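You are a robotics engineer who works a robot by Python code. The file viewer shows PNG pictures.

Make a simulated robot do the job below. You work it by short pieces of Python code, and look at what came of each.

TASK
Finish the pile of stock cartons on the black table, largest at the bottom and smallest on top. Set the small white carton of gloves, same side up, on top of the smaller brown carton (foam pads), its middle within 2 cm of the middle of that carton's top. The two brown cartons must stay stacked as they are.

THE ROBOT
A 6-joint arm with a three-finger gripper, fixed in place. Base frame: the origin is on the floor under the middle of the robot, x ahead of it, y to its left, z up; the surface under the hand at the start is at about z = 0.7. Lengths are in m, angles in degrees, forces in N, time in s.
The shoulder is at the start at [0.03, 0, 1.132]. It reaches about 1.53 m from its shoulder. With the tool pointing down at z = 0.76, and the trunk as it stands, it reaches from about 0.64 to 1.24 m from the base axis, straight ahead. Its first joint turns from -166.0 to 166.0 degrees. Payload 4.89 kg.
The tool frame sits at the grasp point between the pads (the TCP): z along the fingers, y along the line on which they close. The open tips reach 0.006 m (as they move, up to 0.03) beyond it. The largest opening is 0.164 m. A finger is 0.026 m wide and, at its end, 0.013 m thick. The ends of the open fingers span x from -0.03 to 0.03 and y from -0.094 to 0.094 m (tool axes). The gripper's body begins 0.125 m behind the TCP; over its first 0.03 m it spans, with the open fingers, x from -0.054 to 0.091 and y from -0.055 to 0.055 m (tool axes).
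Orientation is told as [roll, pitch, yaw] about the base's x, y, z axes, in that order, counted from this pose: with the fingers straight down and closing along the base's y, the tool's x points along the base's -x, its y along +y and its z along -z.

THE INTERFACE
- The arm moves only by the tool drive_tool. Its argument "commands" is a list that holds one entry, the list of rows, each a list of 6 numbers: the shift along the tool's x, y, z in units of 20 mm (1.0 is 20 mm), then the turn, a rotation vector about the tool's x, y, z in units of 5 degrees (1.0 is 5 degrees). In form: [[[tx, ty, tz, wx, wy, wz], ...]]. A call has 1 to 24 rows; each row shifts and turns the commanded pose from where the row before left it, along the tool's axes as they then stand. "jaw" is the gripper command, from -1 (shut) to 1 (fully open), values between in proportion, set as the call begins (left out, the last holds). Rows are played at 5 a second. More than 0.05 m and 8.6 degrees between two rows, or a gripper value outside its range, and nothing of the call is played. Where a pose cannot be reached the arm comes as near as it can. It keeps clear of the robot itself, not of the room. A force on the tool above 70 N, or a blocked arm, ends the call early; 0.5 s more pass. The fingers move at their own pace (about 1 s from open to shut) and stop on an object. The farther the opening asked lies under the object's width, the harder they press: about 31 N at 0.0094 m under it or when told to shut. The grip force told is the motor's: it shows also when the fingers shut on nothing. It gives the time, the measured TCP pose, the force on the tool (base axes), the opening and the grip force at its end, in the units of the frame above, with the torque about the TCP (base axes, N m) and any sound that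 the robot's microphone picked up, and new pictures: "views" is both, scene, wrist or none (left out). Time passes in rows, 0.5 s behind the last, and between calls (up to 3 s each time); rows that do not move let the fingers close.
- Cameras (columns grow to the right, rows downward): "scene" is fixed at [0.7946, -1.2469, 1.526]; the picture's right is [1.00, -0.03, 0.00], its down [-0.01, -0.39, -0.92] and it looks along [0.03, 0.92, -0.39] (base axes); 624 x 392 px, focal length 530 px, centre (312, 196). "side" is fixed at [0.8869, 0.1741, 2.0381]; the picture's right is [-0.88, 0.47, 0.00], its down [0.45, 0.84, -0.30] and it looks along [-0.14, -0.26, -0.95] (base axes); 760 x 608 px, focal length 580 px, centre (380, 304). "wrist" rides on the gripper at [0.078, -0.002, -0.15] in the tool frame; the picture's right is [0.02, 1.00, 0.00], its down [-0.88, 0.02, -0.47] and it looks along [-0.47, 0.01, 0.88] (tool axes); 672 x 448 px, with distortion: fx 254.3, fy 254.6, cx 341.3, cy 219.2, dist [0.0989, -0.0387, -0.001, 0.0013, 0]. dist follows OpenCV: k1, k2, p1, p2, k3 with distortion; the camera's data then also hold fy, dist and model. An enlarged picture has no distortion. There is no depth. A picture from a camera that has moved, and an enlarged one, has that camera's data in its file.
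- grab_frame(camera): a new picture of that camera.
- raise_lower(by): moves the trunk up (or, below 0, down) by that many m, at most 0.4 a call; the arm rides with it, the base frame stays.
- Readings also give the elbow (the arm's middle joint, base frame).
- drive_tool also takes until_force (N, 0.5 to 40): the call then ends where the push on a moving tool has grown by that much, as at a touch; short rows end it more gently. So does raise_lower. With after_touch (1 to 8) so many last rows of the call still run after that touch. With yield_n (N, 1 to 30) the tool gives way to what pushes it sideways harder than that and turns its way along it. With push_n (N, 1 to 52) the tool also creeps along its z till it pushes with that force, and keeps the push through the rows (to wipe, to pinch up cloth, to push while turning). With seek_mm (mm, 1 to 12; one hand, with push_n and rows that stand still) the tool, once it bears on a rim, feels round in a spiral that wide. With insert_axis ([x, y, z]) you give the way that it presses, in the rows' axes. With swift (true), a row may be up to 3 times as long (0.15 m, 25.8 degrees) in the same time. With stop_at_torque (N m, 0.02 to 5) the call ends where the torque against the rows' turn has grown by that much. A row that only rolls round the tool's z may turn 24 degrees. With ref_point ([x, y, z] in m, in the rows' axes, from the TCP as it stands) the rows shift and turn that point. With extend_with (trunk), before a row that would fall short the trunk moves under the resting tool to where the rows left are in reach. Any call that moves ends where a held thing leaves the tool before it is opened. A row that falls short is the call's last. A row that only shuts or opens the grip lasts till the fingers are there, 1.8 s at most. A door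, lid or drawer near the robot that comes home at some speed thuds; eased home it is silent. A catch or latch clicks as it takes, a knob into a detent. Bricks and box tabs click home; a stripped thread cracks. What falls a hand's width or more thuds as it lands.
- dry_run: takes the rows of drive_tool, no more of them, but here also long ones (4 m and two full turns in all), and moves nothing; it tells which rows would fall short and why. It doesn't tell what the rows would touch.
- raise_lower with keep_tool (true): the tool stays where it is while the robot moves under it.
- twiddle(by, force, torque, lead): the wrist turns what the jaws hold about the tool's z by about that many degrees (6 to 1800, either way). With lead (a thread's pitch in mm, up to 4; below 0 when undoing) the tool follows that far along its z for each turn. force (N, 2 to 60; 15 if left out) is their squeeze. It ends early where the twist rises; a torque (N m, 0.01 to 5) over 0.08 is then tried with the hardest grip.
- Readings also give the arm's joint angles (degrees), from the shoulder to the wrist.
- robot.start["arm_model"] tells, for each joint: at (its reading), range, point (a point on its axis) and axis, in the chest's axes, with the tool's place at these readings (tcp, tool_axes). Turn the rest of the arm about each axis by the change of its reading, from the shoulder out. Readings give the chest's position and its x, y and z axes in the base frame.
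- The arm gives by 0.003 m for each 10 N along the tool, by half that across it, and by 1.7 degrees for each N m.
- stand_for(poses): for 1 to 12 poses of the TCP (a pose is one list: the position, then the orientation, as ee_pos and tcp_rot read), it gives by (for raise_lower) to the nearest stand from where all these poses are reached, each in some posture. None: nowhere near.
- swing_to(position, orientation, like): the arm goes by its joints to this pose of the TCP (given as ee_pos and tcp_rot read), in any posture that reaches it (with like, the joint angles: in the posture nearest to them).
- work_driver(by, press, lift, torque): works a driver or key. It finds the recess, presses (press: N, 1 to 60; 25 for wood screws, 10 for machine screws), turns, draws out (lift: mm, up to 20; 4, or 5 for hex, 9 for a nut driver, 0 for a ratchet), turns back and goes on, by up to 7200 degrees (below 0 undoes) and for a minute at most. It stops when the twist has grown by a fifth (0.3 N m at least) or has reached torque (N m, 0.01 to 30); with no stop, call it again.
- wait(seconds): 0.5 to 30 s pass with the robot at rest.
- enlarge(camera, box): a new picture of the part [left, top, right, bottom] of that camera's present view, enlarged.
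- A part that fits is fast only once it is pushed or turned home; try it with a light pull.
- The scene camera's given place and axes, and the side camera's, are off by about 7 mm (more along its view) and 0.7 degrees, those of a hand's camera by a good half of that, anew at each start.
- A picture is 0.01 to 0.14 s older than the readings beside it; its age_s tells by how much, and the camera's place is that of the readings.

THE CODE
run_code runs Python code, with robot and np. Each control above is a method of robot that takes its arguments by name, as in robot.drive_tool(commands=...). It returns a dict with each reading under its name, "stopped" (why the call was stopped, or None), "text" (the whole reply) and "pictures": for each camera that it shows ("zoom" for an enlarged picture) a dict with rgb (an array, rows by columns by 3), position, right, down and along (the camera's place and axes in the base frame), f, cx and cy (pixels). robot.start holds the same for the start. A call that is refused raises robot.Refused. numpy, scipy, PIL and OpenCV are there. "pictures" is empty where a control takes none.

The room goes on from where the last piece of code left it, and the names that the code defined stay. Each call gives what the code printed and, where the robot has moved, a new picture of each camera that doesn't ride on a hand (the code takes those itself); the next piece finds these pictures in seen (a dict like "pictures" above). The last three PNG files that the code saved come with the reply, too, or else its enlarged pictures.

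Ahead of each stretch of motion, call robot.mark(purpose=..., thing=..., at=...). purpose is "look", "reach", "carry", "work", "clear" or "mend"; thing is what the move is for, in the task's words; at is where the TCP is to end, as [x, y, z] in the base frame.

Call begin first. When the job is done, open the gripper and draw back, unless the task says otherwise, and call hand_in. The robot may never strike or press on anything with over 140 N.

Request:
begin()

```text
The code runs in /workdir/runs/start0.
time: 0.0
ee_pos: [0.5342, -0.3363, 1.3103]
tcp_rot: [0.0, 0.0, 0.0]
wrist_force: [-0.3, 0.2, -0.4]
moment: [0.01, -0.01, 0.01]
gripper_width: 0.1637
gripper_force: 0.1
joint angles: [33.7, -2.8, 0.0, 102.4, 0.0, 90.0, -33.7]
elbow: [0.0078, 0.015, 1.7257]
trunk travel left (down, up): [-0.179, 0.211]
chest position: [-0.0001, -0.0004, 1.1316]
chest axes: [[1.0, -0.0002, 0.0], [0.0002, 1.0, 0.0], [0.0, 0.0, 1.0]]
at 0 s; pictures: scene, side
```

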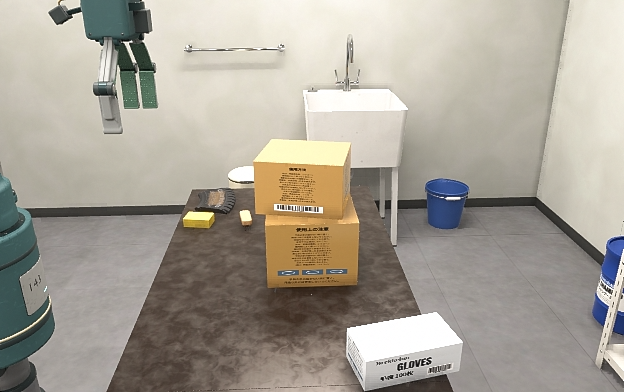

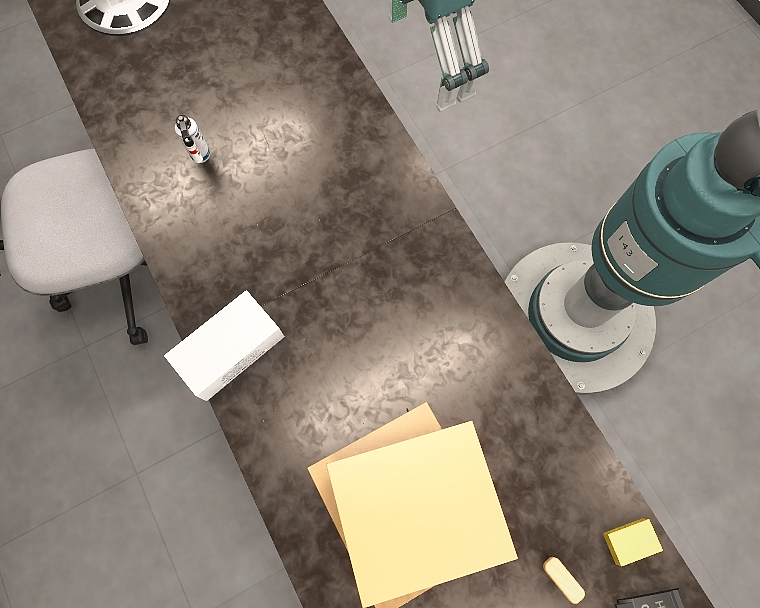

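```python
print(robot.start.keys())
print(robot.start['arm_model'])
for k,v in robot.start['pictures'].items():
    print(k,{a:b for a,b in v.items() if a!='rgb'})
from PIL import Image
Z={}
def zoom(name,cam,box):
    r=robot.enlarge(camera=cam,box=box)
    p=r['pictures']['zoom']; Z[name]=p
    Image.fromarray(p['rgb']).save(name+'.png')
    print(name,p['rgb'].shape,{a:b for a,b in p.items() if a!='rgb'})
zoom('g_scene','scene',[335,295,475,392])
zoom('g_side','side',[150,275,300,415])
```

```text
dict_keys(['stopped', 'text', 'time', 'ee_pos', 'tcp_rot', 'wrist_force', 'moment', 'gripper_width', 'gripper_force', 'joint angles', 'elbow', 'trunk travel left (down, up)', 'chest position', 'chest axes', 'pictures', 'arm_model'])
{'at': [33.72, -2.8, 0.0, 102.39, 0.0, 90.0, -33.71], 'range': [[-164.0, 164.0], [-52.0, 84.0], [0.0, 0.0], [28.0, 167.0], [-164.0, 164.0], [-115.0, 115.0], [-172.0, 172.0]], 'point': [[0.03, 0.0, -0.178], [0.03, 0.0, 0.0], [0.0228, 0.0048, 0.1776], [0.0059, 0.0161, 0.5921], [0.4505, -0.2807, 0.4747], [0.5336, -0.3362, 0.4747], [0.5336, -0.3362, 0.4097]], 'axis': [[0.0, 0.0, -1.0], [0.0, 0.0, 0.0], [0.0, 0.0, 0.0], [0.0, 0.0, 0.0], [0.8317, -0.5552, 0.0], [0.5552, 0.8317, 0.0], [0.0, -0.0001, -1.0]], 'slides': [False, False, False, False, False, False, False], 'tcp': [0.5336, -0.3362, 0.1777], 'tool_axes': [[-1.0, 0.0002, 0.0], [0.0002, 1.0, -0.0001], [0.0, -0.0001, -1.0]]}
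scene {'position': array([ 0.7946, -1.2469,  1.526 ]), 'right': array([ 0.9995, -0.0326,  0.    ]), 'down': array([-0.0126, -0.385 , -0.9228]), 'along': array([ 0.0301,  0.9223, -0.3852]), 'f': 530.4, 'cx': 312.0, 'cy': 196.0, 'age_s': 0.091}
wrist {'position': array([ 0.4546, -0.3382,  1.4608]), 'right': array([-1.890e-02,  9.998e-01,  5.000e-04]), 'down': array([0.8809, 0.0164, 0.4729]), 'along': array([ 0.4728,  0.0093, -0.8811]), 'f': 254.3, 'cx': 341.3, 'cy': 219.2, 'fy': 254.6, 'dist': array([ 0.0989, -0.0387, -0.001 ,  0.0013,  0.    ]), 'model': 'radial', 'age_s': 0.074}
side {'position': array([0.8869, 0.1741, 2.0381]), 'right': array([-0.8829,  0.4696,  0.    ]), 'down': array([ 0.4483,  0.8429, -0.2976]), 'along': array([-0.1398, -0.2628, -0.9547]), 'f': 580.1, 'cx': 380.0, 'cy': 304.0, 'age_s': 0.073}
g_scene (392, 624, 3) {'position': array([ 0.7946, -1.2469,  1.526 ]), 'right': array([ 0.9995, -0.0326,  0.    ]), 'down': array([-0.0126, -0.385 , -0.9228]), 'along': array([ 0.0301,  0.9223, -0.3852]), 'f': 2143.6, 'cx': -63.8, 'cy': -400.1, 'age_s': 0.091}
g_side (608, 760, 3) {'position': array([0.8869, 0.1741, 2.0381]), 'right': array([-0.8829,  0.4696,  0.    ]), 'down': array([ 0.4483,  0.8429, -0.2976]), 'along': array([-0.1398, -0.2628, -0.9547]), 'f': 2519.4, 'cx': 1053.1, 'cy': 125.9, 'age_s': 0.073}
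at 0 s; pictures: g_scene.png, g_side.png
```

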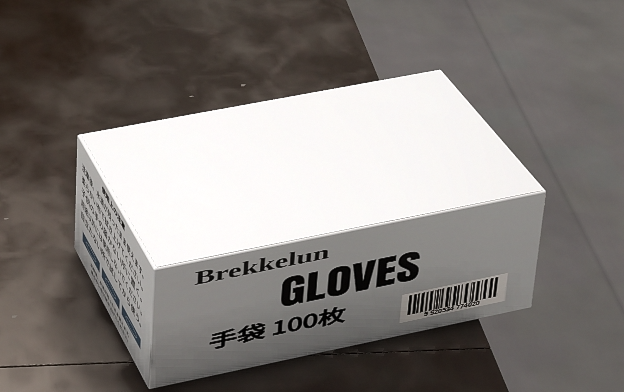

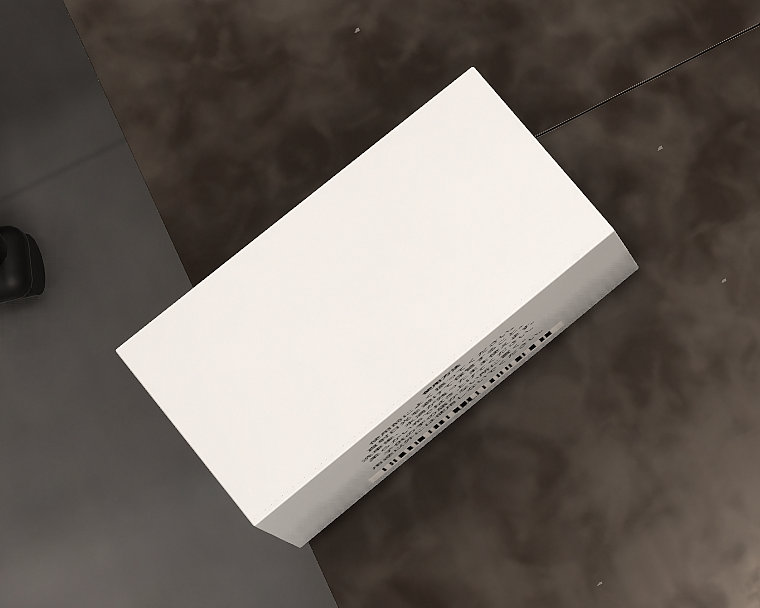

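```python
zoom('b_scene','scene',[210,125,420,300])
zoom('b_side','side',[285,390,545,608])
Image.fromarray(robot.start['pictures']['wrist']['rgb']).save('w0.png')
```

```text
b_scene (392, 624, 3) {'position': array([ 0.7946, -1.2469,  1.526 ]), 'right': array([ 0.9995, -0.0326,  0.    ]), 'down': array([-0.0126, -0.385 , -0.9228]), 'along': array([ 0.0301,  0.9223, -0.3852]), 'f': 1188.2, 'cx': 305.3, 'cy': 159.0, 'age_s': 0.091}
b_side (608, 760, 3) {'position': array([0.8869, 0.1741, 2.0381]), 'right': array([-0.8829,  0.4696,  0.    ]), 'down': array([ 0.4483,  0.8429, -0.2976]), 'along': array([-0.1398, -0.2628, -0.9547]), 'f': 1618.0, 'cx': 282.4, 'cy': -239.9, 'age_s': 0.073}
at 0 s; pictures: b_scene.png, b_side.png, w0.png
```

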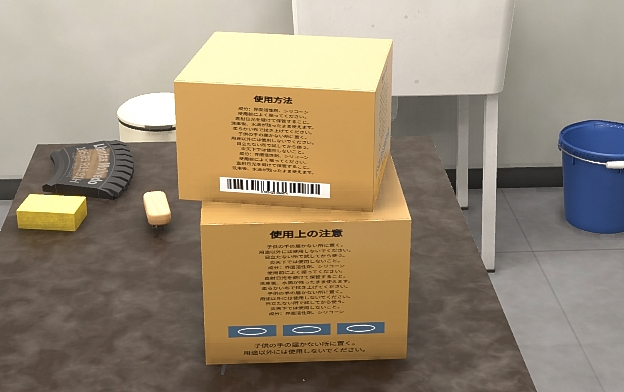

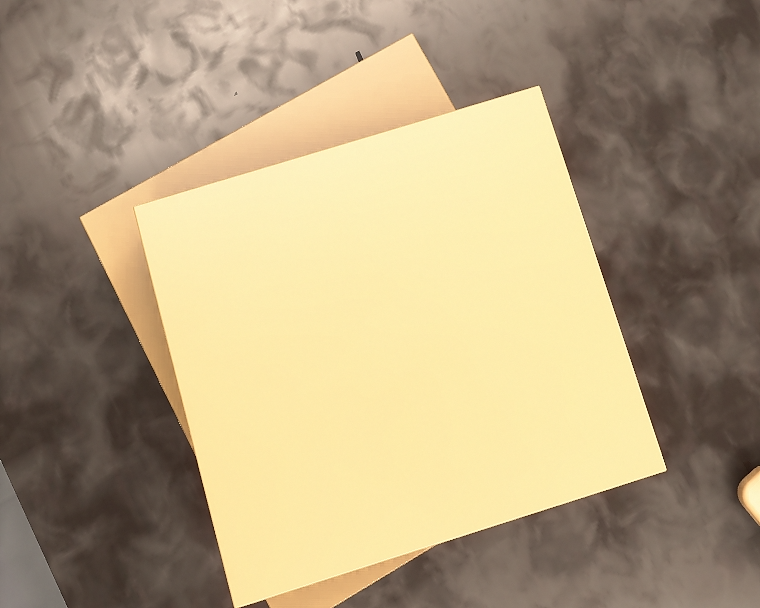

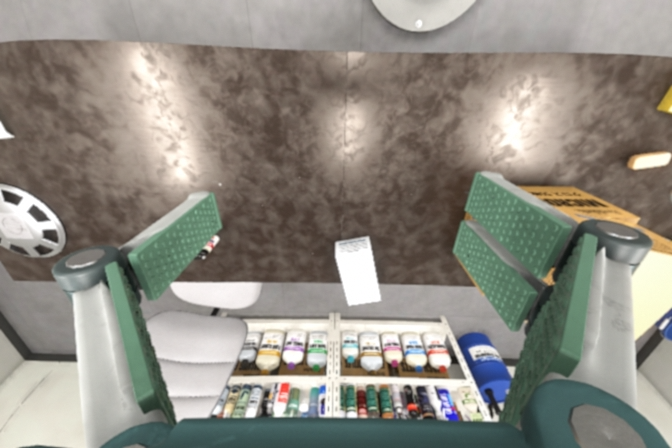

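```python
def ray(p,uv):
    d=p['along']+p['right']*(uv[0]-p['cx'])/p['f']+p['down']*(uv[1]-p['cy'])/p.get('fy',p['f'])
    return np.array(p['position']),d/np.linalg.norm(d)
def tri(*obs):
    A=np.zeros((3,3));b=np.zeros(3);rs=[]
    for p,uv in obs:
        o,d=ray(p,uv);M=np.eye(3)-np.outer(d,d);A+=M;b+=M@o;rs.append((o,M))
    x=np.linalg.solve(A,b)
    return x,[np.linalg.norm(M@(x-o)) for o,M in rs]
def onz(p,uv,z):
    o,d=ray(p,uv);return o+d*(z-o[2])/d[2]
np.set_printoptions(precision=4,suppress=True)
gs=[(78,135),(441,70),(546,191),(156,269)]; gd=[(614,231),(254,525),(116,350),(473,67)]
G=[]
for a,b in zip(gs,gd):
    x,e=tri((Z['g_scene'],a),(Z['g_side'],b));G.append(x);print(x,e)
G=np.array(G);print(G.mean(0),[np.linalg.norm(G[i]-G[(i+1)%4]) for i in range(4)])
bs=[(214,32),(393,39),(376,91),(174,82)]; bd=[(666,470),(234,609),(134,207),(540,86)]
B=[]
for a,b in zip(bs,bd):
    x,e=tri((Z['b_scene'],a),(Z['b_side'],b));B.append(x);print(x,e)
B=np.array(B);print(B.mean(0),[np.linalg.norm(B[i]-B[(i+1)%4]) for i in range(4)])
print(tri((Z['g_scene'],(76,249)),(Z['g_side'],(638,267))))
zoom('g_wrist','wrist',[300,220,420,320])
zoom('b_wrist','wrist',[440,150,672,380])
```

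```text
[ 0.9197 -0.2316  0.7676] [np.float64(0.0103334857719287), np.float64(0.010333485771928755)]
[ 1.1439 -0.1761  0.7696] [np.float64(0.01037696105992141), np.float64(0.010376961059921794)]
[ 1.1723 -0.2919  0.7704] [np.float64(0.009615973687465789), np.float64(0.009615973687465305)]
[ 0.9487 -0.348   0.7686] [np.float64(0.009252049483713637), np.float64(0.009252049483713626)]
[ 1.0461 -0.2619  0.769 ] [np.float64(0.23099137865156963), np.float64(0.11922668809518042), np.float64(0.23062139339386864), np.float64(0.12004321517635211)]
[0.7327 0.3746 1.043 ] [np.float64(0.01433158998990723), np.float64(0.014331589989907158)]
[0.981  0.3223 1.0491] [np.float64(0.01430773041856663), np.float64(0.014307730418566414)]
[0.9365 0.1054 1.0496] [np.float64(0.012342865010751233), np.float64(0.012342865010751306)]
[0.6888 0.1559 1.0438] [np.float64(0.011685272257864662), np.float64(0.011685272257864709)]
[0.8347 0.2396 1.0464] [np.float64(0.25387522761807035), np.float64(0.22139113143585148), np.float64(0.25294021105646725), np.float64(0.2230516614140853)]
(array([ 0.9199, -0.2325,  0.687 ]), [np.float64(0.009813769423619393), np.float64(0.009813769423619457)])
g_wrist (448, 672, 3) {'position': array([ 0.4546, -0.3382,  1.4608]), 'right': array([-0.0189,  0.9998,  0.0005]), 'down': array([0.8809, 0.0164, 0.4729]), 'along': array([ 0.4728,  0.0093, -0.8811]), 'f': 1156.3, 'cx': 252.5, 'cy': -3.7, 'age_s': 0.074}
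b_wrist (448, 672, 3) {'position': array([ 0.4546, -0.3382,  1.4608]), 'right': array([-0.0189,  0.9998,  0.0005]), 'down': array([0.8809, 0.0164, 0.4729]), 'along': array([ 0.4728,  0.0093, -0.8811]), 'f': 512.8, 'cx': -76.3, 'cy': 136.2, 'age_s': 0.074}
at 0 s; pictures: g_wrist.png, b_wrist.png
```

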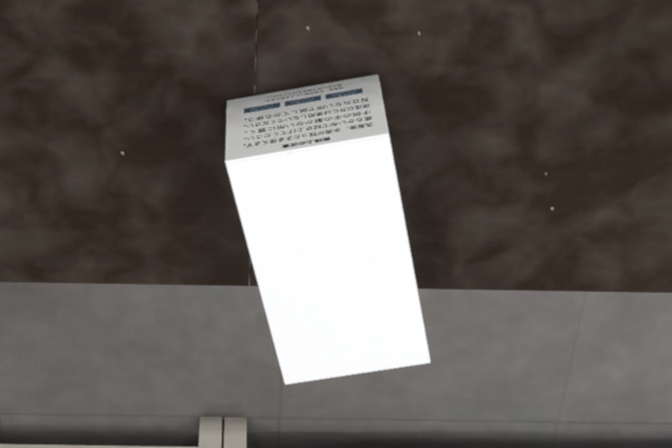

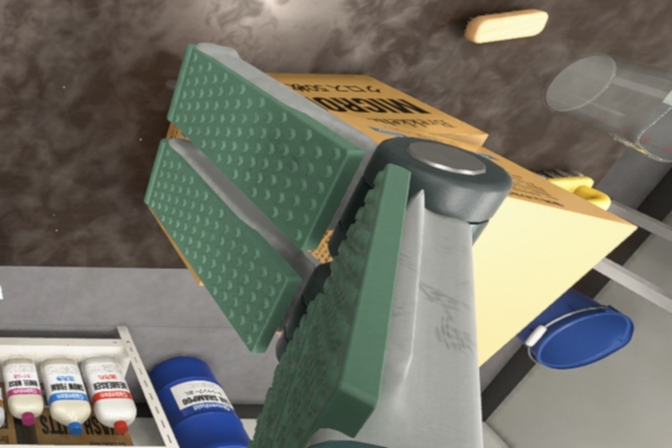

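```python
zoom('h_scene','scene',[30,0,230,150])
zoom('h_side','side',[370,0,520,120])
zoom('base_side','side',[490,220,690,410])
```

```text
h_scene (392, 624, 3) {'position': array([ 0.7946, -1.2469,  1.526 ]), 'right': array([ 0.9995, -0.0326,  0.    ]), 'down': array([-0.0126, -0.385 , -0.9228]), 'along': array([ 0.0301,  0.9223, -0.3852]), 'f': 1386.2, 'cx': 787.6, 'cy': 512.2, 'age_s': 0.091}
h_side (608, 760, 3) {'position': array([0.8869, 0.1741, 2.0381]), 'right': array([-0.8829,  0.4696,  0.    ]), 'down': array([ 0.4483,  0.8429, -0.2976]), 'along': array([-0.1398, -0.2628, -0.9547]), 'f': 2939.3, 'cx': 50.7, 'cy': 1540.3, 'age_s': 0.073}
base_side (608, 760, 3) {'position': array([0.8869, 0.1741, 2.0381]), 'right': array([-0.8829,  0.4696,  0.    ]), 'down': array([ 0.4483,  0.8429, -0.2976]), 'along': array([-0.1398, -0.2628, -0.9547]), 'f': 1856.4, 'cx': -292.0, 'cy': 268.8, 'age_s': 0.073}
at 0 s; pictures: h_scene.png, h_side.png, base_side.png
```

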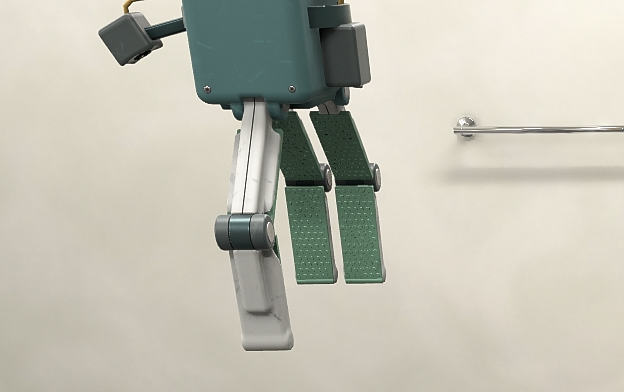

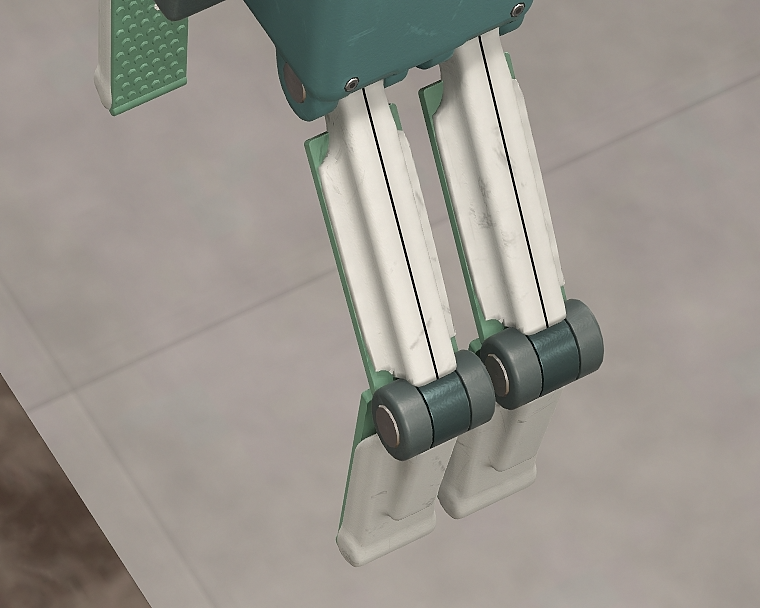

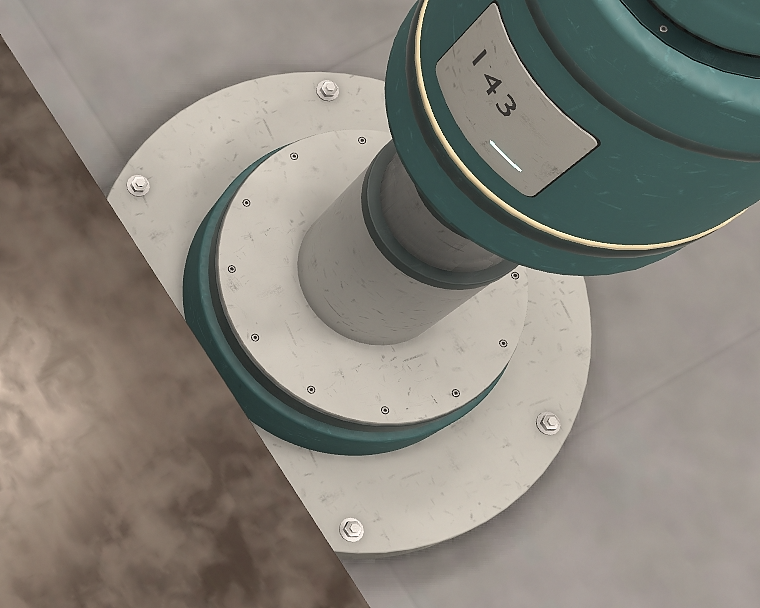

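```python
from scipy.optimize import least_squares
from scipy.spatial.transform import Rotation as Rot
R0=np.diag([-1.,1,-1])
def Rtool(rpy): return Rot.from_euler('xyz',rpy,degrees=True).as_matrix()@R0
T0=np.array(robot.start['ee_pos'])
POSE={'g_wrist':(T0,Rtool([0,0,0])),'b_wrist':(T0,Rtool([0,0,0]))}
def camof(n): return 'wrist' if 'wrist' in n else ('scene' if 'scene' in n else 'side')
def corr(n,c):
    p=dict(Z[n]);k=camof(n);d=c[k]
    t,w=d[:3],d[3:]
    if k=='wrist':
        t=POSE[n][1]@t;w=POSE[n][1]@w
    R=Rot.from_rotvec(w).as_matrix()
    p['position']=p['position']+t
    for a in('right','down','along'):p[a]=R@p[a]
    return p
def proj(p,X):
    v=X-p['position'];z=v@p['along']
    return np.array([p['cx']+p['f']*(v@p['right'])/z,p['cy']+p['f']*(v@p['down'])/z])
def boxpt(b,sx,sy,top):
    cx,cy,yaw,L,W,zt,zb=b
    c,s=np.cos(yaw),np.sin(yaw)
    return np.array([cx+c*sx*L/2-s*sy*W/2,cy+s*sx*L/2+c*sy*W/2,zt if top else zb])
OBS=[]
S=[(-1,1),(1,1),(1,-1),(-1,-1)]
for s,a,b,w in zip(S,gs,gd,[(388,133),(430,362),(285,384),(225,161)]):
    OBS+=[('g_scene',('G',*s,1),a),('g_side',('G',*s,1),b),('g_wrist',('G',*s,1),w)]
OBS+=[('g_scene',('G',-1,1,0),(76,249)),('g_scene',('G',-1,-1,0),(149,389)),('g_scene',('G',1,-1,0),(531,307)),
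('g_side',('G',-1,1,0),(638,267)),('g_side',('G',1,1,0),(301,547)),('g_wrist',('G',-1,1,0),(379,74)),('g_wrist',('G',-1,-1,0),(226,100))]
for s,a,b in zip(S,bs,bd):
    OBS+=[('b_scene',('B',*s,1),a),('b_side',('B',*s,1),b)]
OBS+=[('b_wrist',('B',-1,1,1),(636,226)),('b_scene',('B',-1,-1,0),(179,199)),('b_scene',('B',1,-1,0),(373,211))]
OBS+=[('b_scene',('C',-1,-1,1),(200,223)),('b_scene',('C',1,-1,1),(411,220)),('b_scene',('C',-1,-1,0),(206,364)),('b_scene',('C',1,-1,0),(406,358)),
('b_side',('C',-1,-1,1),(413,34)),('b_side',('C',1,-1,1),(80,217))]
for x,uv in zip([-.03,-.004,.004,.03],[(297,283),(335,283),(346,283),(384,283)]):
    OBS.append(('h_scene',('K',T0+[x,.082,-.006]),uv))
OBS+=[('h_scene',('K',T0+[0,-.088,-.006]),(267,351)),('h_side',('K',T0+[.013,-.082,-.006]),(112,115)),('h_side',('K',T0+[-.013,-.082,-.006]),(187,83)),
('h_side',('K',T0+[.017,.092,-.005]),(395,549)),('h_side',('K',T0+[-.017,.092,-.005]),(497,502))]
def unpack(x):
    c={'scene':x[0:6],'side':x[6:12],'wrist':x[12:18]}
    zt=x[18]
    bx={'G':[*x[19:25],zt],'C':[*x[31:37],zt],'B':[*x[25:31],x[36]]}
    return c,bx
def res(x,show=False):
    c,bx=unpack(x);r=[]
    for n,k,uv in OBS:
        X=k[1] if k[0]=='K' else boxpt(bx[k[0]],*k[1:])
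        p=corr(n,c)
        e=proj(p,X)-uv
        sg=1.2
        if k[0]=='K': sg=.002*p['f']/np.linalg.norm(X-p['position'])
        if camof(n)=='wrist': sg=max(1.2,p['f']/254*.5)
        if show: print(n,k,e.round(1))
        r+=list(e/sg)
    for k,s in(('scene',1),('side',1),('wrist',.55)):
        r+=list(c[k][:3]/(.006*s))+list(c[k][3:]/np.radians(.5*s))
    r.append((x[18]-.7)/.02); r.append((x[35]-.3)/.05)
    return np.array(r)
x0=np.r_[np.zeros(18),.69,1.046,-.262,.24,.23,.12,.77,.835,.24,-.2,.253,.222,1.046,.85,.24,0,.26,.3,.89]
def fit(show=False):
    global sol,C,BX
    sol=least_squares(res,x0,x_scale=.01)
    if show: res(sol.x,True)
    C,BX=unpack(sol.x)
    sd=np.sqrt(np.diag(np.linalg.inv(sol.jac.T@sol.jac)))
    print('cost',sol.cost)
    for k in C: print(k,C[k][:3],np.degrees(C[k][3:]))
    for k in BX: print(k,np.array(BX[k]),np.degrees(BX[k][2]))
    print(sd[18:])
fit(True)
```

```text
g_scene ('G', -1, 1, 1) [0.8 0.2]
g_side ('G', -1, 1, 1) [-0.2 -0.7]
g_wrist ('G', -1, 1, 1) [-0.3  0.6]
g_scene ('G', 1, 1, 1) [-0.3 -0.4]
g_side ('G', 1, 1, 1) [0.2 0.3]
g_wrist ('G', 1, 1, 1) [-0.2  0.1]
g_scene ('G', 1, -1, 1) [-0.1  0.2]
g_side ('G', 1, -1, 1) [-0.   0.1]
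g_wrist ('G', 1, -1, 1) [ 0.4 -0.3]
g_scene ('G', -1, -1, 1) [-0.9  0.3]
g_side ('G', -1, -1, 1) [-0.  -0.2]
g_wrist ('G', -1, -1, 1) [0.5 0. ]
g_scene ('G', -1, 1, 0) [-0.3 -0.8]
g_scene ('G', -1, -1, 0) [0.8 0.1]
g_scene ('G', 1, -1, 0) [-0.1  0.2]
g_side ('G', -1, 1, 0) [0.6 0.5]
g_side ('G', 1, 1, 0) [-0.6 -0.1]
g_wrist ('G', -1, 1, 0) [-2.   0.2]
g_wrist ('G', -1, -1, 0) [1.6 0.2]
b_scene ('B', -1, 1, 1) [ 0.8 -0.4]
b_side ('B', -1, 1, 1) [0.6 0.3]
b_scene ('B', 1, 1, 1) [-0.1  0.5]
b_side ('B', 1, 1, 1) [ 0.4 -0.6]
b_scene ('B', 1, -1, 1) [-0.6  0.6]
b_side ('B', 1, -1, 1) [-0.9  0.3]
b_scene ('B', -1, -1, 1) [-0.6 -0.8]
b_side ('B', -1, -1, 1) [-0.6  0.4]
b_wrist ('B', -1, 1, 1) [ 0.1 -0.3]
b_scene ('B', -1, -1, 0) [ 0.  -0.1]
b_scene ('B', 1, -1, 0) [-0.1  0.8]
b_scene ('C', -1, -1, 1) [0.5 0.6]
b_scene ('C', 1, -1, 1) [ 0.1 -1.3]
b_scene ('C', -1, -1, 0) [0.2 0.3]
b_scene ('C', 1, -1, 0) [0.3 0.6]
b_side ('C', -1, -1, 1) [0.4 0. ]
b_side ('C', 1, -1, 1) [ 0.1 -0.2]
h_scene ('K', array([ 0.5042, -0.2543,  1.3043])) [0.2 0.8]
h_scene ('K', array([ 0.5302, -0.2543,  1.3043])) [-0.5  0.2]
h_scene ('K', array([ 0.5382, -0.2543,  1.3043])) [-0.1  0.1]
h_scene ('K', array([ 0.5642, -0.2543,  1.3043])) [-0.9 -0.5]
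h_scene ('K', array([ 0.5342, -0.4243,  1.3043])) [ 2.9 -2.6]
h_side ('K', array([ 0.5472, -0.4183,  1.3043])) [3.7 2.9]
h_side ('K', array([ 0.5212, -0.4183,  1.3043])) [2.7 2. ]
h_side ('K', array([ 0.5512, -0.2443,  1.3053])) [-2.5 -1.6]
h_side ('K', array([ 0.5172, -0.2443,  1.3053])) [-4.2 -2.3]
cost 12.49023470586139
scene [0.0065 0.0079 0.0021] [ 0.229   0.1532 -1.1032]
side [ 0.0014 -0.0005 -0.0009] [ 0.0491 -0.2401 -0.47  ]
wrist [-0.0001  0.0008 -0.0003] [-0.0087 -0.1171 -0.2376]
G [ 1.0581 -0.2611  0.2275  0.2294  0.1191  0.7777  0.6979] 13.033632757183375
C [ 0.8695  0.2326 -0.0034  0.2597  0.3     0.899   0.6979] -0.19228542881974411
B [ 0.8551  0.2389 -0.2156  0.2501  0.2195  1.0581  0.899 ] -12.35152785182412
[0.0035 0.0025 0.0026 0.0035 0.0011 0.0007 0.0031 0.0023 0.0032 0.0036
 0.0014 0.0013 0.0023 0.0025 0.0252 0.0052 0.0015 0.05   0.0028]
at 0 s; pictures: none, as the robot has not moved
```

```python
def rows_from(p0,R_0,poses):
    rows=[];p=np.array(p0,float);R=R_0
    for q,Q in poses:
        rows.append(list(R.T@(q-p)/.02)+list(np.degrees(Rot.from_matrix(R.T@Q).as_rotvec())/5))
        p,R=q,Q
    return [[float(v) for v in r] for r in rows]
def bez(ctrl,n,ramp=.25):
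    from scipy.special import comb
    ctrl=np.array(ctrl,float);m=len(ctrl)-1;t=np.linspace(0,1,800)
    P=sum(comb(m,i)*((1-t)**(m-i)*t**i)[:,None]*ctrl[i] for i in range(m+1))
    s=np.r_[0,np.cumsum(np.linalg.norm(np.diff(P,axis=0),axis=1))]
    u=(np.arange(n)+.5)/n;v=np.sin(np.pi/2*np.minimum(1,np.minimum(u,1-u)/ramp));f=np.cumsum(v)/v.sum()
    return np.array([np.interp(f*s[-1],s,P[:,k]) for k in range(3)]).T,f
def path(p0,rpy0,ctrl,rpy1,n,turn=(0,1),ramp=.25):
    P,f=bez([p0]+list(ctrl),n,ramp)
    Ra,Rb=Rtool(rpy0),Rtool(rpy1);w=Rot.from_matrix(Rb@Ra.T).as_rotvec()
    g=np.clip((f-turn[0])/(turn[1]-turn[0]),0,1);g=g*g*(3-2*g)
    rows=rows_from(p0,Ra,[(q,Rot.from_rotvec(w*a).as_matrix()@Ra) for q,a in zip(P,g)])
    print('max step',max(np.linalg.norm(r[:3]) for r in rows)*.02)
    return rows,P
print(robot.stand_for(poses=[[1.058,-.261,.742,0,0,13],[1.058,-.261,.86,0,0,13],[1.03,-.2,1.15,0,0,10],[.855,.239,1.18,0,0,-12.4],[.855,.239,1.1,0,0,-12.4]])['text'])
rows,P=path(T0,[0,0,0],[[.85,-.29,1.18],[1.058,-.261,1.03],[1.058,-.261,.86]],[0,0,13],22)
print(robot.dry_run(commands=[rows])['text'])
wp=[([1.058,-.261,.86],13),([1.058,-.261,.742],13),([1.058,-.261,.9],13),([1.02,-.2,1.1],8),([.97,-.08,1.17],0),([.855,.239,1.17],-12.4),([.855,.239,1.1],-12.4)]
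print(robot.dry_run(commands=[rows_from(T0,R0,[(np.array(a),Rtool([0,0,b])) for a,b in wp])])['text'])
```

```text
by: 0.0
max step 0.04046439298928555
every row is in reach
every row is in reach
at 0 s; pictures: scene, side
```

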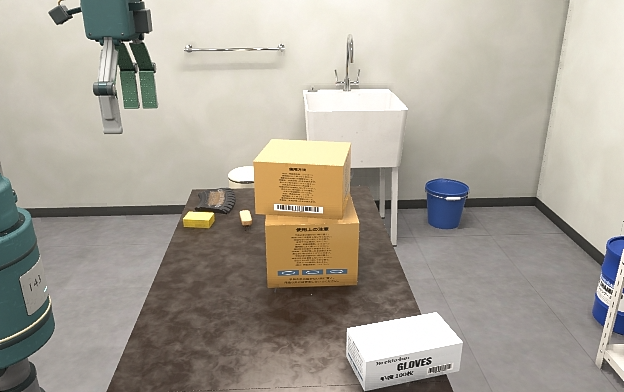

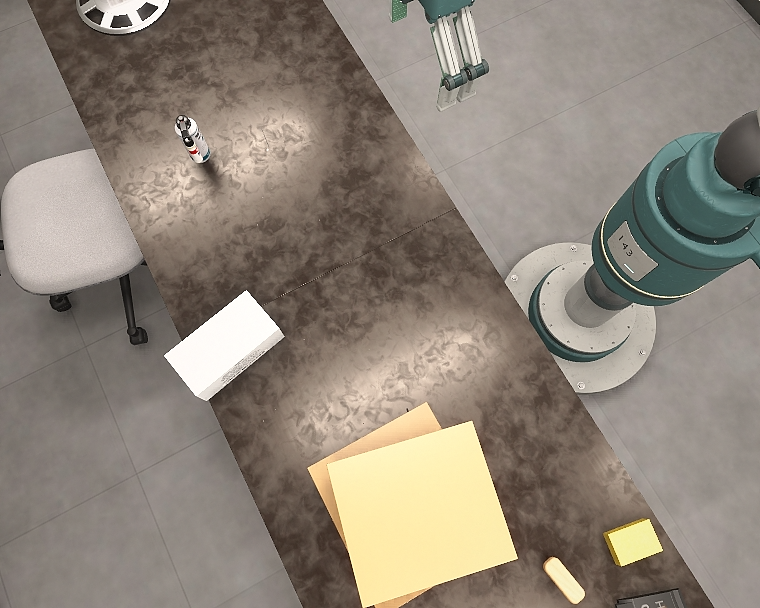

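```python
robot.mark(purpose='reach',thing='small white carton of gloves',at=[1.058,-.261,.742])
r=robot.drive_tool(commands=[rows],jaw=1,views='wrist');print(r['text'])
Image.fromarray(r['pictures']['wrist']['rgb']).save('w1.png')
zoom('g1_wrist','wrist',[170,80,510,380]);POSE['g1_wrist']=(np.array(r['ee_pos']),Rtool(r['tcp_rot']))
zoom('g1_scene','scene',[320,230,500,392])
for s in S: print(s,proj(corr('g1_wrist',C),boxpt(BX['G'],*s,1)))
```

```text
time: 4.8
ee_pos: [1.0578, -0.2605, 0.8577]
tcp_rot: [0.0, 0.1, 13.1]
wrist_force: [0.9, 0.1, -0.3]
moment: [0.03, 0.01, 0.02]
gripper_width: 0.1637
gripper_force: 0.1
joint angles: [14.2, 57.6, 0.0, 122.7, 0.0, 90.1, -27.4]
elbow: [0.5134, -0.1223, 1.4492]
joints allow a turn about the tool's z of: [200.0, -140.0]
trunk travel left (down, up): [-0.179, 0.211]
chest position: [0.0, -0.0005, 1.1316]
chest axes: [[1.0, 0.0001, -0.0001], [-0.0001, 1.0, 0.0001], [0.0001, -0.0001, 1.0]]
g1_wrist (448, 672, 3) {'position': array([ 0.9816, -0.2808,  1.0074]), 'right': array([-0.2491,  0.9685,  0.0035]), 'down': array([0.8551, 0.2182, 0.4702]), 'along': array([ 0.4546,  0.1202, -0.8826]), 'f': 391.0, 'cx': 338.4, 'cy': 208.1, 'age_s': 0.075}
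g1_scene (392, 624, 3) {'position': array([ 0.7946, -1.2469,  1.526 ]), 'right': array([ 0.9995, -0.0326,  0.    ]), 'down': array([-0.0126, -0.385 , -0.9228]), 'along': array([ 0.0301,  0.9223, -0.3852]), 'f': 1283.5, 'cx': 74.9, 'cy': -82.3, 'age_s': 0.092}
(-1, 1) [465.7682 -82.3125]
(1, 1) [410.4046 292.1646]
(1, -1) [252.0883 289.0304]
(-1, -1) [215.3369 -91.3051]
at 5 s; pictures: scene, side, w1.png, g1_wrist.png, g1_scene.png
```

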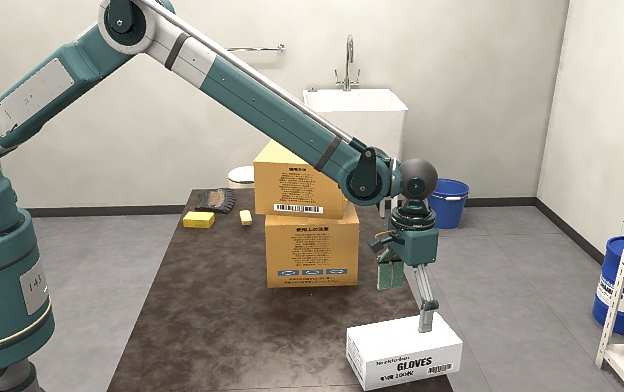

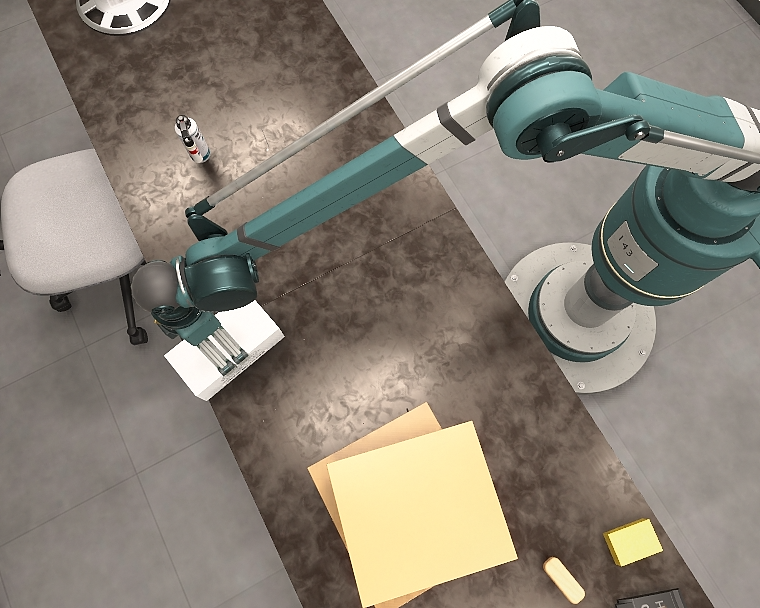

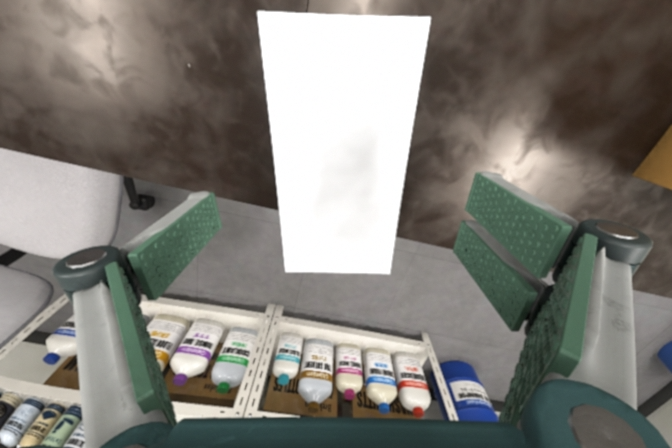

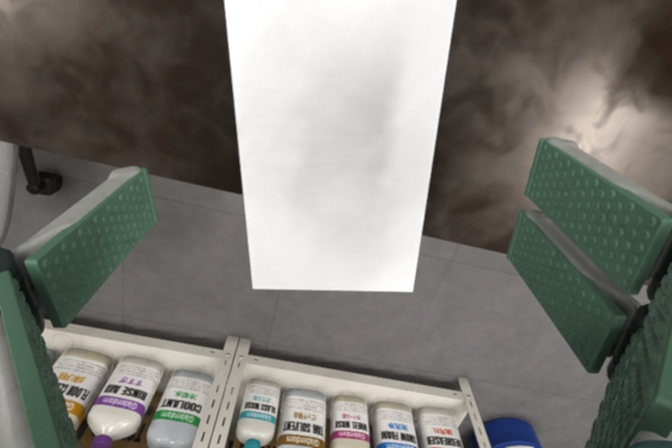

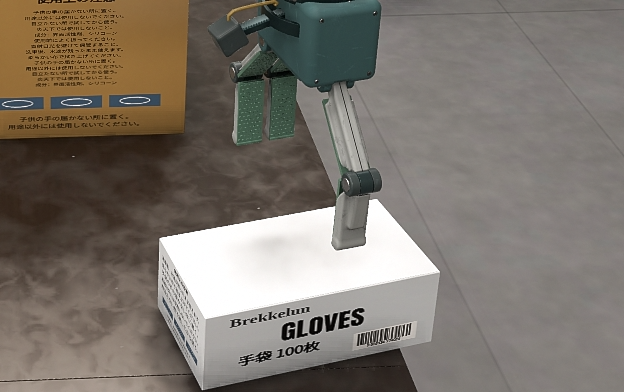

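```python
import cv2
def addwrist(name,r):
    p=dict(r['pictures']['wrist']);Z[name]=p;POSE[name]=(np.array(r['ee_pos']),Rtool(r['tcp_rot']))
def und(name,uv):
    p=Z[name];K=np.array([[p['f'],0,p['cx']],[0,p['fy'],p['cy']],[0,0,1]])
    q=cv2.undistortPoints(np.array([[uv]],float),K,p['dist'])[0,0]
    return (p['cx']+p['f']*q[0],p['cy']+p['f']*q[1])
addwrist('w1_wrist',r)
for s,uv in zip(S,[(431,16),(391,274),(285,272),(257,11)]):
    OBS.append(('w1_wrist',('G',*s,1),und('w1_wrist',uv)))
OBS+=[('g1_wrist',('G',1,1,1),(413,292)),('g1_wrist',('G',1,-1,1),(252,289)),('w1_wrist',('C',1,-1,0),und('w1_wrist',(634,175)))]
T1,R1=POSE['g1_wrist']
OBS+=[('g1_scene',('K',T1+R1@[.03,.082,.006]),(236,144)),('g1_scene',('K',T1+R1@[-.03,.082,.006]),(294,137)),('g1_scene',('K',T1+R1@[0,-.09,.006]),(350,248))]
fit(True)
```

```text
g_scene ('G', -1, 1, 1) [0.7 0.2]
g_side ('G', -1, 1, 1) [-0.3 -0.9]
g_wrist ('G', -1, 1, 1) [-0.1  0.6]
g_scene ('G', 1, 1, 1) [-0.5 -0.5]
g_side ('G', 1, 1, 1) [0.4 0.2]
g_wrist ('G', 1, 1, 1) [ 0.1 -0.1]
g_scene ('G', 1, -1, 1) [-0.2  0.2]
g_side ('G', 1, -1, 1) [-0.  -0.1]
g_wrist ('G', 1, -1, 1) [ 0.5 -0.3]
g_scene ('G', -1, -1, 1) [-0.8  0.5]
g_side ('G', -1, -1, 1) [-0.4 -0.3]
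g_wrist ('G', -1, -1, 1) [0.5 0.2]
g_scene ('G', -1, 1, 0) [-0.4 -1. ]
g_scene ('G', -1, -1, 0) [0.9 0.1]
g_scene ('G', 1, -1, 0) [-0.1  0.1]
g_side ('G', -1, 1, 0) [0.6 0.6]
g_side ('G', 1, 1, 0) [-0.4  0.1]
g_wrist ('G', -1, 1, 0) [-1.8  0.2]
g_wrist ('G', -1, -1, 0) [1.4 0.5]
b_scene ('B', -1, 1, 1) [ 0.9 -0.3]
b_side ('B', -1, 1, 1) [0.6 0.2]
b_scene ('B', 1, 1, 1) [-0.2  0.6]
b_side ('B', 1, 1, 1) [ 0.3 -0.7]
b_scene ('B', 1, -1, 1) [-0.7  0.6]
b_side ('B', 1, -1, 1) [-0.9  0.3]
b_scene ('B', -1, -1, 1) [-0.4 -0.7]
b_side ('B', -1, -1, 1) [-0.7  0.4]
b_wrist ('B', -1, 1, 1) [ 0.5 -0.5]
b_scene ('B', -1, -1, 0) [ 0.2 -0.2]
b_scene ('B', 1, -1, 0) [-0.2  0.7]
b_scene ('C', -1, -1, 1) [0.5 0.7]
b_scene ('C', 1, -1, 1) [-0.2 -1.4]
b_scene ('C', -1, -1, 0) [0.2 0.1]
b_scene ('C', 1, -1, 0) [0.1 0.3]
b_side ('C', -1, -1, 1) [ 0.4 -0. ]
b_side ('C', 1, -1, 1) [0.5 0. ]
h_scene ('K', array([ 0.5042, -0.2543,  1.3043])) [0.1 0.6]
h_scene ('K', array([ 0.5302, -0.2543,  1.3043])) [-0.6  0.1]
h_scene ('K', array([ 0.5382, -0.2543,  1.3043])) [-0.1 -0.1]
h_scene ('K', array([ 0.5642, -0.2543,  1.3043])) [-0.9 -0.6]
h_scene ('K', array([ 0.5342, -0.4243,  1.3043])) [ 2.4 -2.7]
h_side ('K', array([ 0.5472, -0.4183,  1.3043])) [3.9 3.2]
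h_side ('K', array([ 0.5212, -0.4183,  1.3043])) [3.1 2.3]
h_side ('K', array([ 0.5512, -0.2443,  1.3053])) [-1.9 -1. ]
h_side ('K', array([ 0.5172, -0.2443,  1.3053])) [-3.2 -1.7]
w1_wrist ('G', -1, 1, 1) [0.3 0.3]
w1_wrist ('G', 1, 1, 1) [-1.1  0.3]
w1_wrist ('G', 1, -1, 1) [0.1 0.3]
w1_wrist ('G', -1, -1, 1) [ 0.2 -0.7]
g1_wrist ('G', 1, 1, 1) [-0.5  0. ]
g1_wrist ('G', 1, -1, 1) [0.5 0. ]
w1_wrist ('C', 1, -1, 0) [-1.1  0.1]
g1_scene ('K', array([ 1.01  , -0.1874,  0.8518])) [1.6 2.3]
g1_scene ('K', array([ 1.0684, -0.1738,  0.8516])) [ 0.8 -0. ]
g1_scene ('K', array([ 1.0782, -0.3482,  0.8517])) [-1. -1.]
cost 16.05467777099568
scene [0.007  0.0098 0.0014] [ 0.2441  0.1612 -1.0457]
side [ 0.0002  0.     -0.0039] [-0.0851 -0.2412 -0.4284]
wrist [-0.0004 -0.001   0.0008] [-0.0538 -0.163  -0.2732]
G [ 1.0567 -0.2621  0.2288  0.2286  0.1188  0.7797  0.7003] 13.111101083284957
C [ 0.868   0.2309 -0.0016  0.2586  0.3     0.9003  0.7003] -0.09130570498756409
B [ 0.854   0.2367 -0.2149  0.2491  0.2185  1.0588  0.9003] -12.312269473114636
[0.0015 0.001  0.0015 0.0024 0.0005 0.0004 0.0013 0.0014 0.0018 0.0028
 0.0008 0.0009 0.0015 0.0014 0.0251 0.0045 0.001  0.05   0.0016]
at 5 s; pictures: none, as the robot has not moved
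```

```python
GP=np.array([1.0567,-.2621,.746])
robot.mark(purpose='reach',thing='small white carton of gloves',at=GP.tolist())
rows,P=path(np.array(r['ee_pos']),r['tcp_rot'],[GP],[0,0,13.1],7,ramp=.4)
r=robot.drive_tool(commands=[rows]);print(r['text'])
if r['stopped'] is None and np.linalg.norm(r['wrist_force'])<4 and np.linalg.norm(np.array(r['ee_pos'])-GP)<.006:
    r=robot.drive_tool(commands=[[[0]*6]*3],jaw=.28,views='wrist');print(r['text'])
    Image.fromarray(r['pictures']['wrist']['rgb']).save('w2.png');addwrist('w2_wrist',r)
zoom('g2_scene','scene',[320,250,500,392])
zoom('g2_side','side',[140,265,310,415])
```

```text
max step 0.022269007996253073
time: 6.7
ee_pos: [1.0564, -0.2636, 0.7477]
tcp_rot: [0.0, 0.1, 13.0]
wrist_force: [-0.2, 1.5, -0.3]
moment: [0.0, 0.0, 0.0]
gripper_width: 0.164
gripper_force: 0.1
joint angles: [14.5, 64.4, 0.0, 128.9, 0.1, 90.1, -27.6]
elbow: [0.5489, -0.1326, 1.3897]
joints allow a turn about the tool's z of: [200.0, -140.0]
trunk travel left (down, up): [-0.179, 0.211]
chest position: [-0.0002, -0.0004, 1.1317]
chest axes: [[1.0, 0.0, 0.0001], [0.0, 1.0, 0.0], [-0.0001, 0.0, 1.0]]
time: 8.2
ee_pos: [1.0564, -0.2637, 0.748]
tcp_rot: [0.1, 0.1, 13.1]
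wrist_force: [0.4, -0.4, 0.3]
mean force: [-0.04, 0.61, 0.74]
moment: [-0.02, 0.11, 0.01]
gripper_width: 0.118
gripper_force: 30.4
joint angles: [14.5, 64.4, 0.0, 128.8, 0.2, 90.2, -27.7]
elbow: [0.5489, -0.1326, 1.3897]
joints allow a turn about the tool's z of: [200.0, -140.0]
trunk travel left (down, up): [-0.179, 0.211]
chest position: [-0.0002, -0.0004, 1.1316]
chest axes: [[1.0, 0.0, 0.0001], [0.0, 1.0, 0.0], [-0.0001, 0.0, 1.0]]
g2_scene (392, 624, 3) {'position': array([ 0.7946, -1.2469,  1.526 ]), 'right': array([ 0.9995, -0.0326,  0.    ]), 'down': array([-0.0126, -0.385 , -0.9228]), 'along': array([ 0.0301,  0.9223, -0.3852]), 'f': 1464.3, 'cx': 41.5, 'cy': -149.1, 'age_s': 0.069}
g2_side (608, 760, 3) {'position': array([0.8869, 0.1741, 2.0381]), 'right': array([-0.8829,  0.4696,  0.    ]), 'down': array([ 0.4483,  0.8429, -0.2976]), 'along': array([-0.1398, -0.2628, -0.9547]), 'f': 2351.4, 'cx': 1008.3, 'cy': 158.1, 'age_s': 0.084}
at 8 s; pictures: scene, side, w2.png, g2_scene.png, g2_side.png
```

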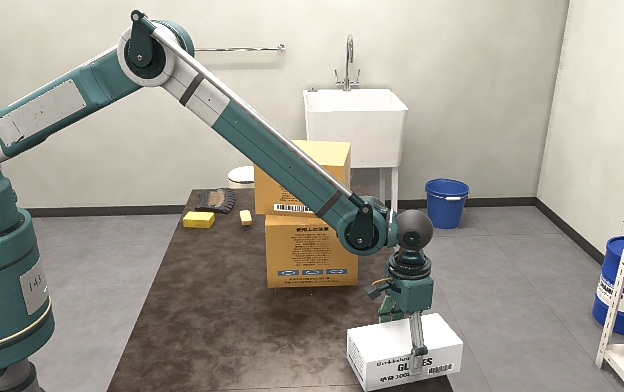

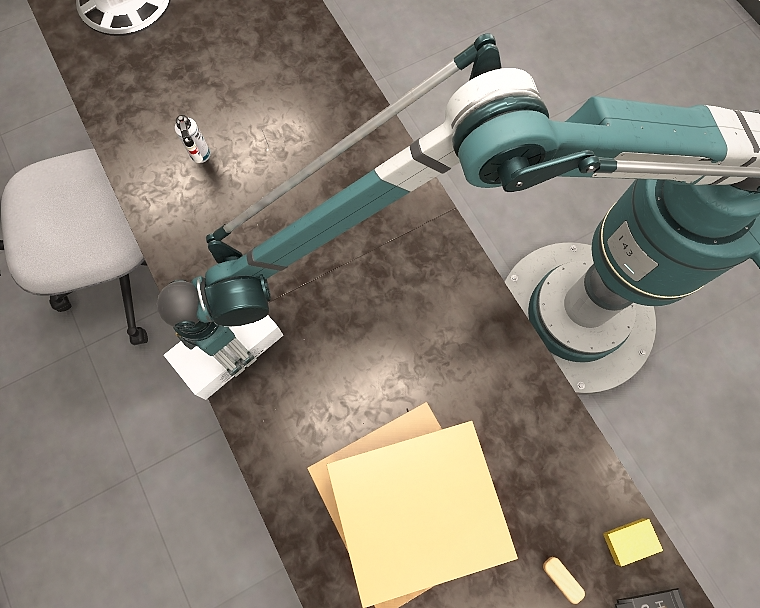

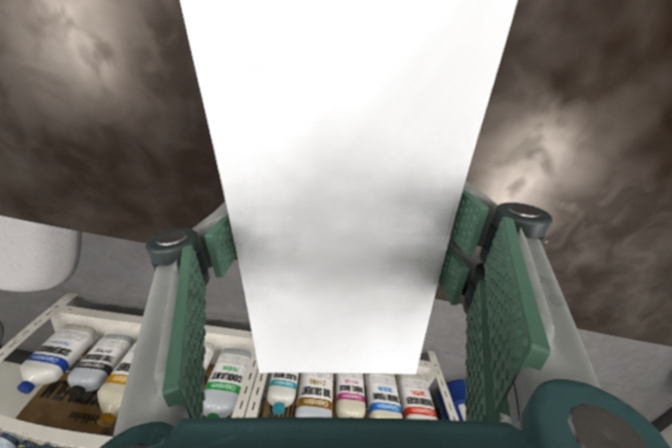

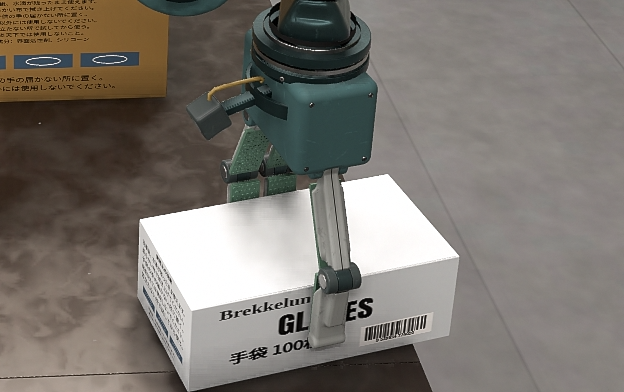

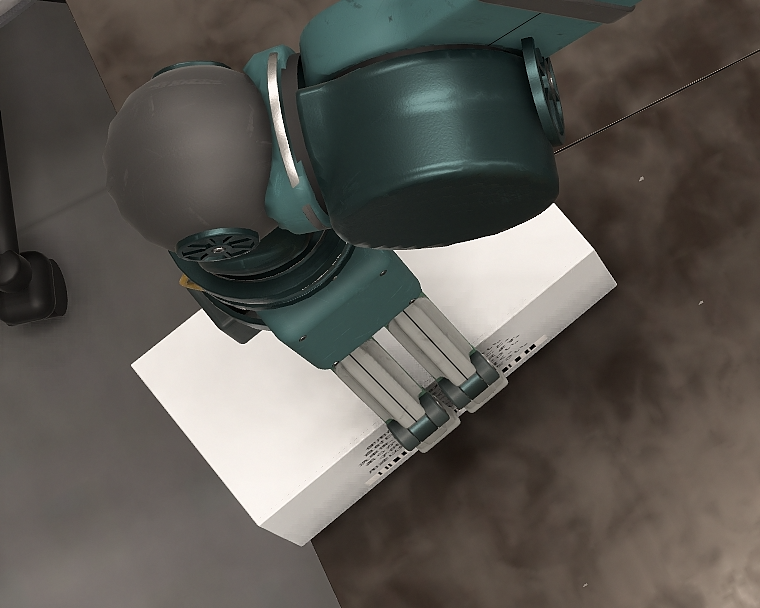

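```python
p0=np.array(r['ee_pos']);PL=np.array([.854,.2367,1.1065])
rows,P=path(p0,r['tcp_rot'],[p0+[0,0,.3],[1.03,-.24,1.27],[.854,.2367,1.27],[.854,.2367,1.145]],[0,0,-12.3],24,turn=(.15,.9),ramp=.28)
print(P)
assert all(q[2]>1.14 for q in P if q[1]>-.06)
d=robot.dry_run(commands=[rows])['text'];print(d)
assert 'every row' in d
robot.mark(purpose='carry',thing='small white carton of gloves',at=PL.tolist())
r=robot.drive_tool(commands=[rows],views='wrist');print(r['text'])
Image.fromarray(r['pictures']['wrist']['rgb']).save('w3.png');addwrist('w3_wrist',r)
zoom('p_scene','scene',[220,70,400,230])
zoom('p_side','side',[285,390,545,608])
```

```text
max step 0.046387376044279595
[[ 1.0564 -0.2637  0.7534]
 [ 1.0563 -0.2636  0.7694]
 [ 1.0561 -0.2634  0.795 ]
 [ 1.0555 -0.2625  0.8288]
 [ 1.0541 -0.2602  0.869 ]
 [ 1.0516 -0.2557  0.9132]
 [ 1.0475 -0.2479  0.9587]
 [ 1.0418 -0.2359  1.0031]
 [ 1.034  -0.2189  1.0456]
 [ 1.024  -0.1963  1.0849]
 [ 1.0121 -0.1683  1.1198]
 [ 0.9984 -0.1355  1.1496]
 [ 0.9834 -0.0989  1.1738]
 [ 0.9676 -0.0595  1.1926]
 [ 0.9513 -0.0183  1.2062]
 [ 0.9347  0.0241  1.2149]
 [ 0.9181  0.0672  1.2189]
 [ 0.9015  0.1105  1.218 ]
 [ 0.8859  0.1517  1.2119]
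 [ 0.8722  0.1878  1.2004]
 [ 0.8619  0.2155  1.1842]
 [ 0.8559  0.2315  1.1654]
 [ 0.8541  0.2364  1.1504]
 [ 0.854   0.2367  1.145 ]]
every row is in reach
time: 13.5
ee_pos: [0.8535, 0.2379, 1.1423]
tcp_rot: [0.0, -0.3, -12.5]
wrist_force: [0.2, 0.3, -4.4]
moment: [0.02, -0.01, -0.01]
gripper_width: 0.118
gripper_force: 30.8
joint angles: [-16.2, 25.8, 0.0, 114.4, -0.2, 89.8, 28.7]
elbow: [0.276, 0.0729, 1.6673]
joints allow a turn about the tool's z of: [140.0, -200.0]
trunk travel left (down, up): [-0.179, 0.211]
chest position: [0.0, -0.0004, 1.1316]
chest axes: [[1.0, 0.0001, -0.0001], [-0.0001, 1.0, 0.0], [0.0001, 0.0, 1.0]]
p_scene (392, 624, 3) {'position': array([ 0.7946, -1.2469,  1.526 ]), 'right': array([ 0.9995, -0.0326,  0.    ]), 'down': array([-0.0126, -0.385 , -0.9228]), 'along': array([ 0.0301,  0.9223, -0.3852]), 'f': 1299.6, 'cx': 316.9, 'cy': 308.7, 'age_s': 0.086}
p_side (608, 760, 3) {'position': array([0.8869, 0.1741, 2.0381]), 'right': array([-0.8829,  0.4696,  0.    ]), 'down': array([ 0.4483,  0.8429, -0.2976]), 'along': array([-0.1398, -0.2628, -0.9547]), 'f': 1618.0, 'cx': 282.4, 'cy': -239.9, 'age_s': 0.068}
at 13 s; pictures: scene, side, w3.png, p_scene.png, p_side.png
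```

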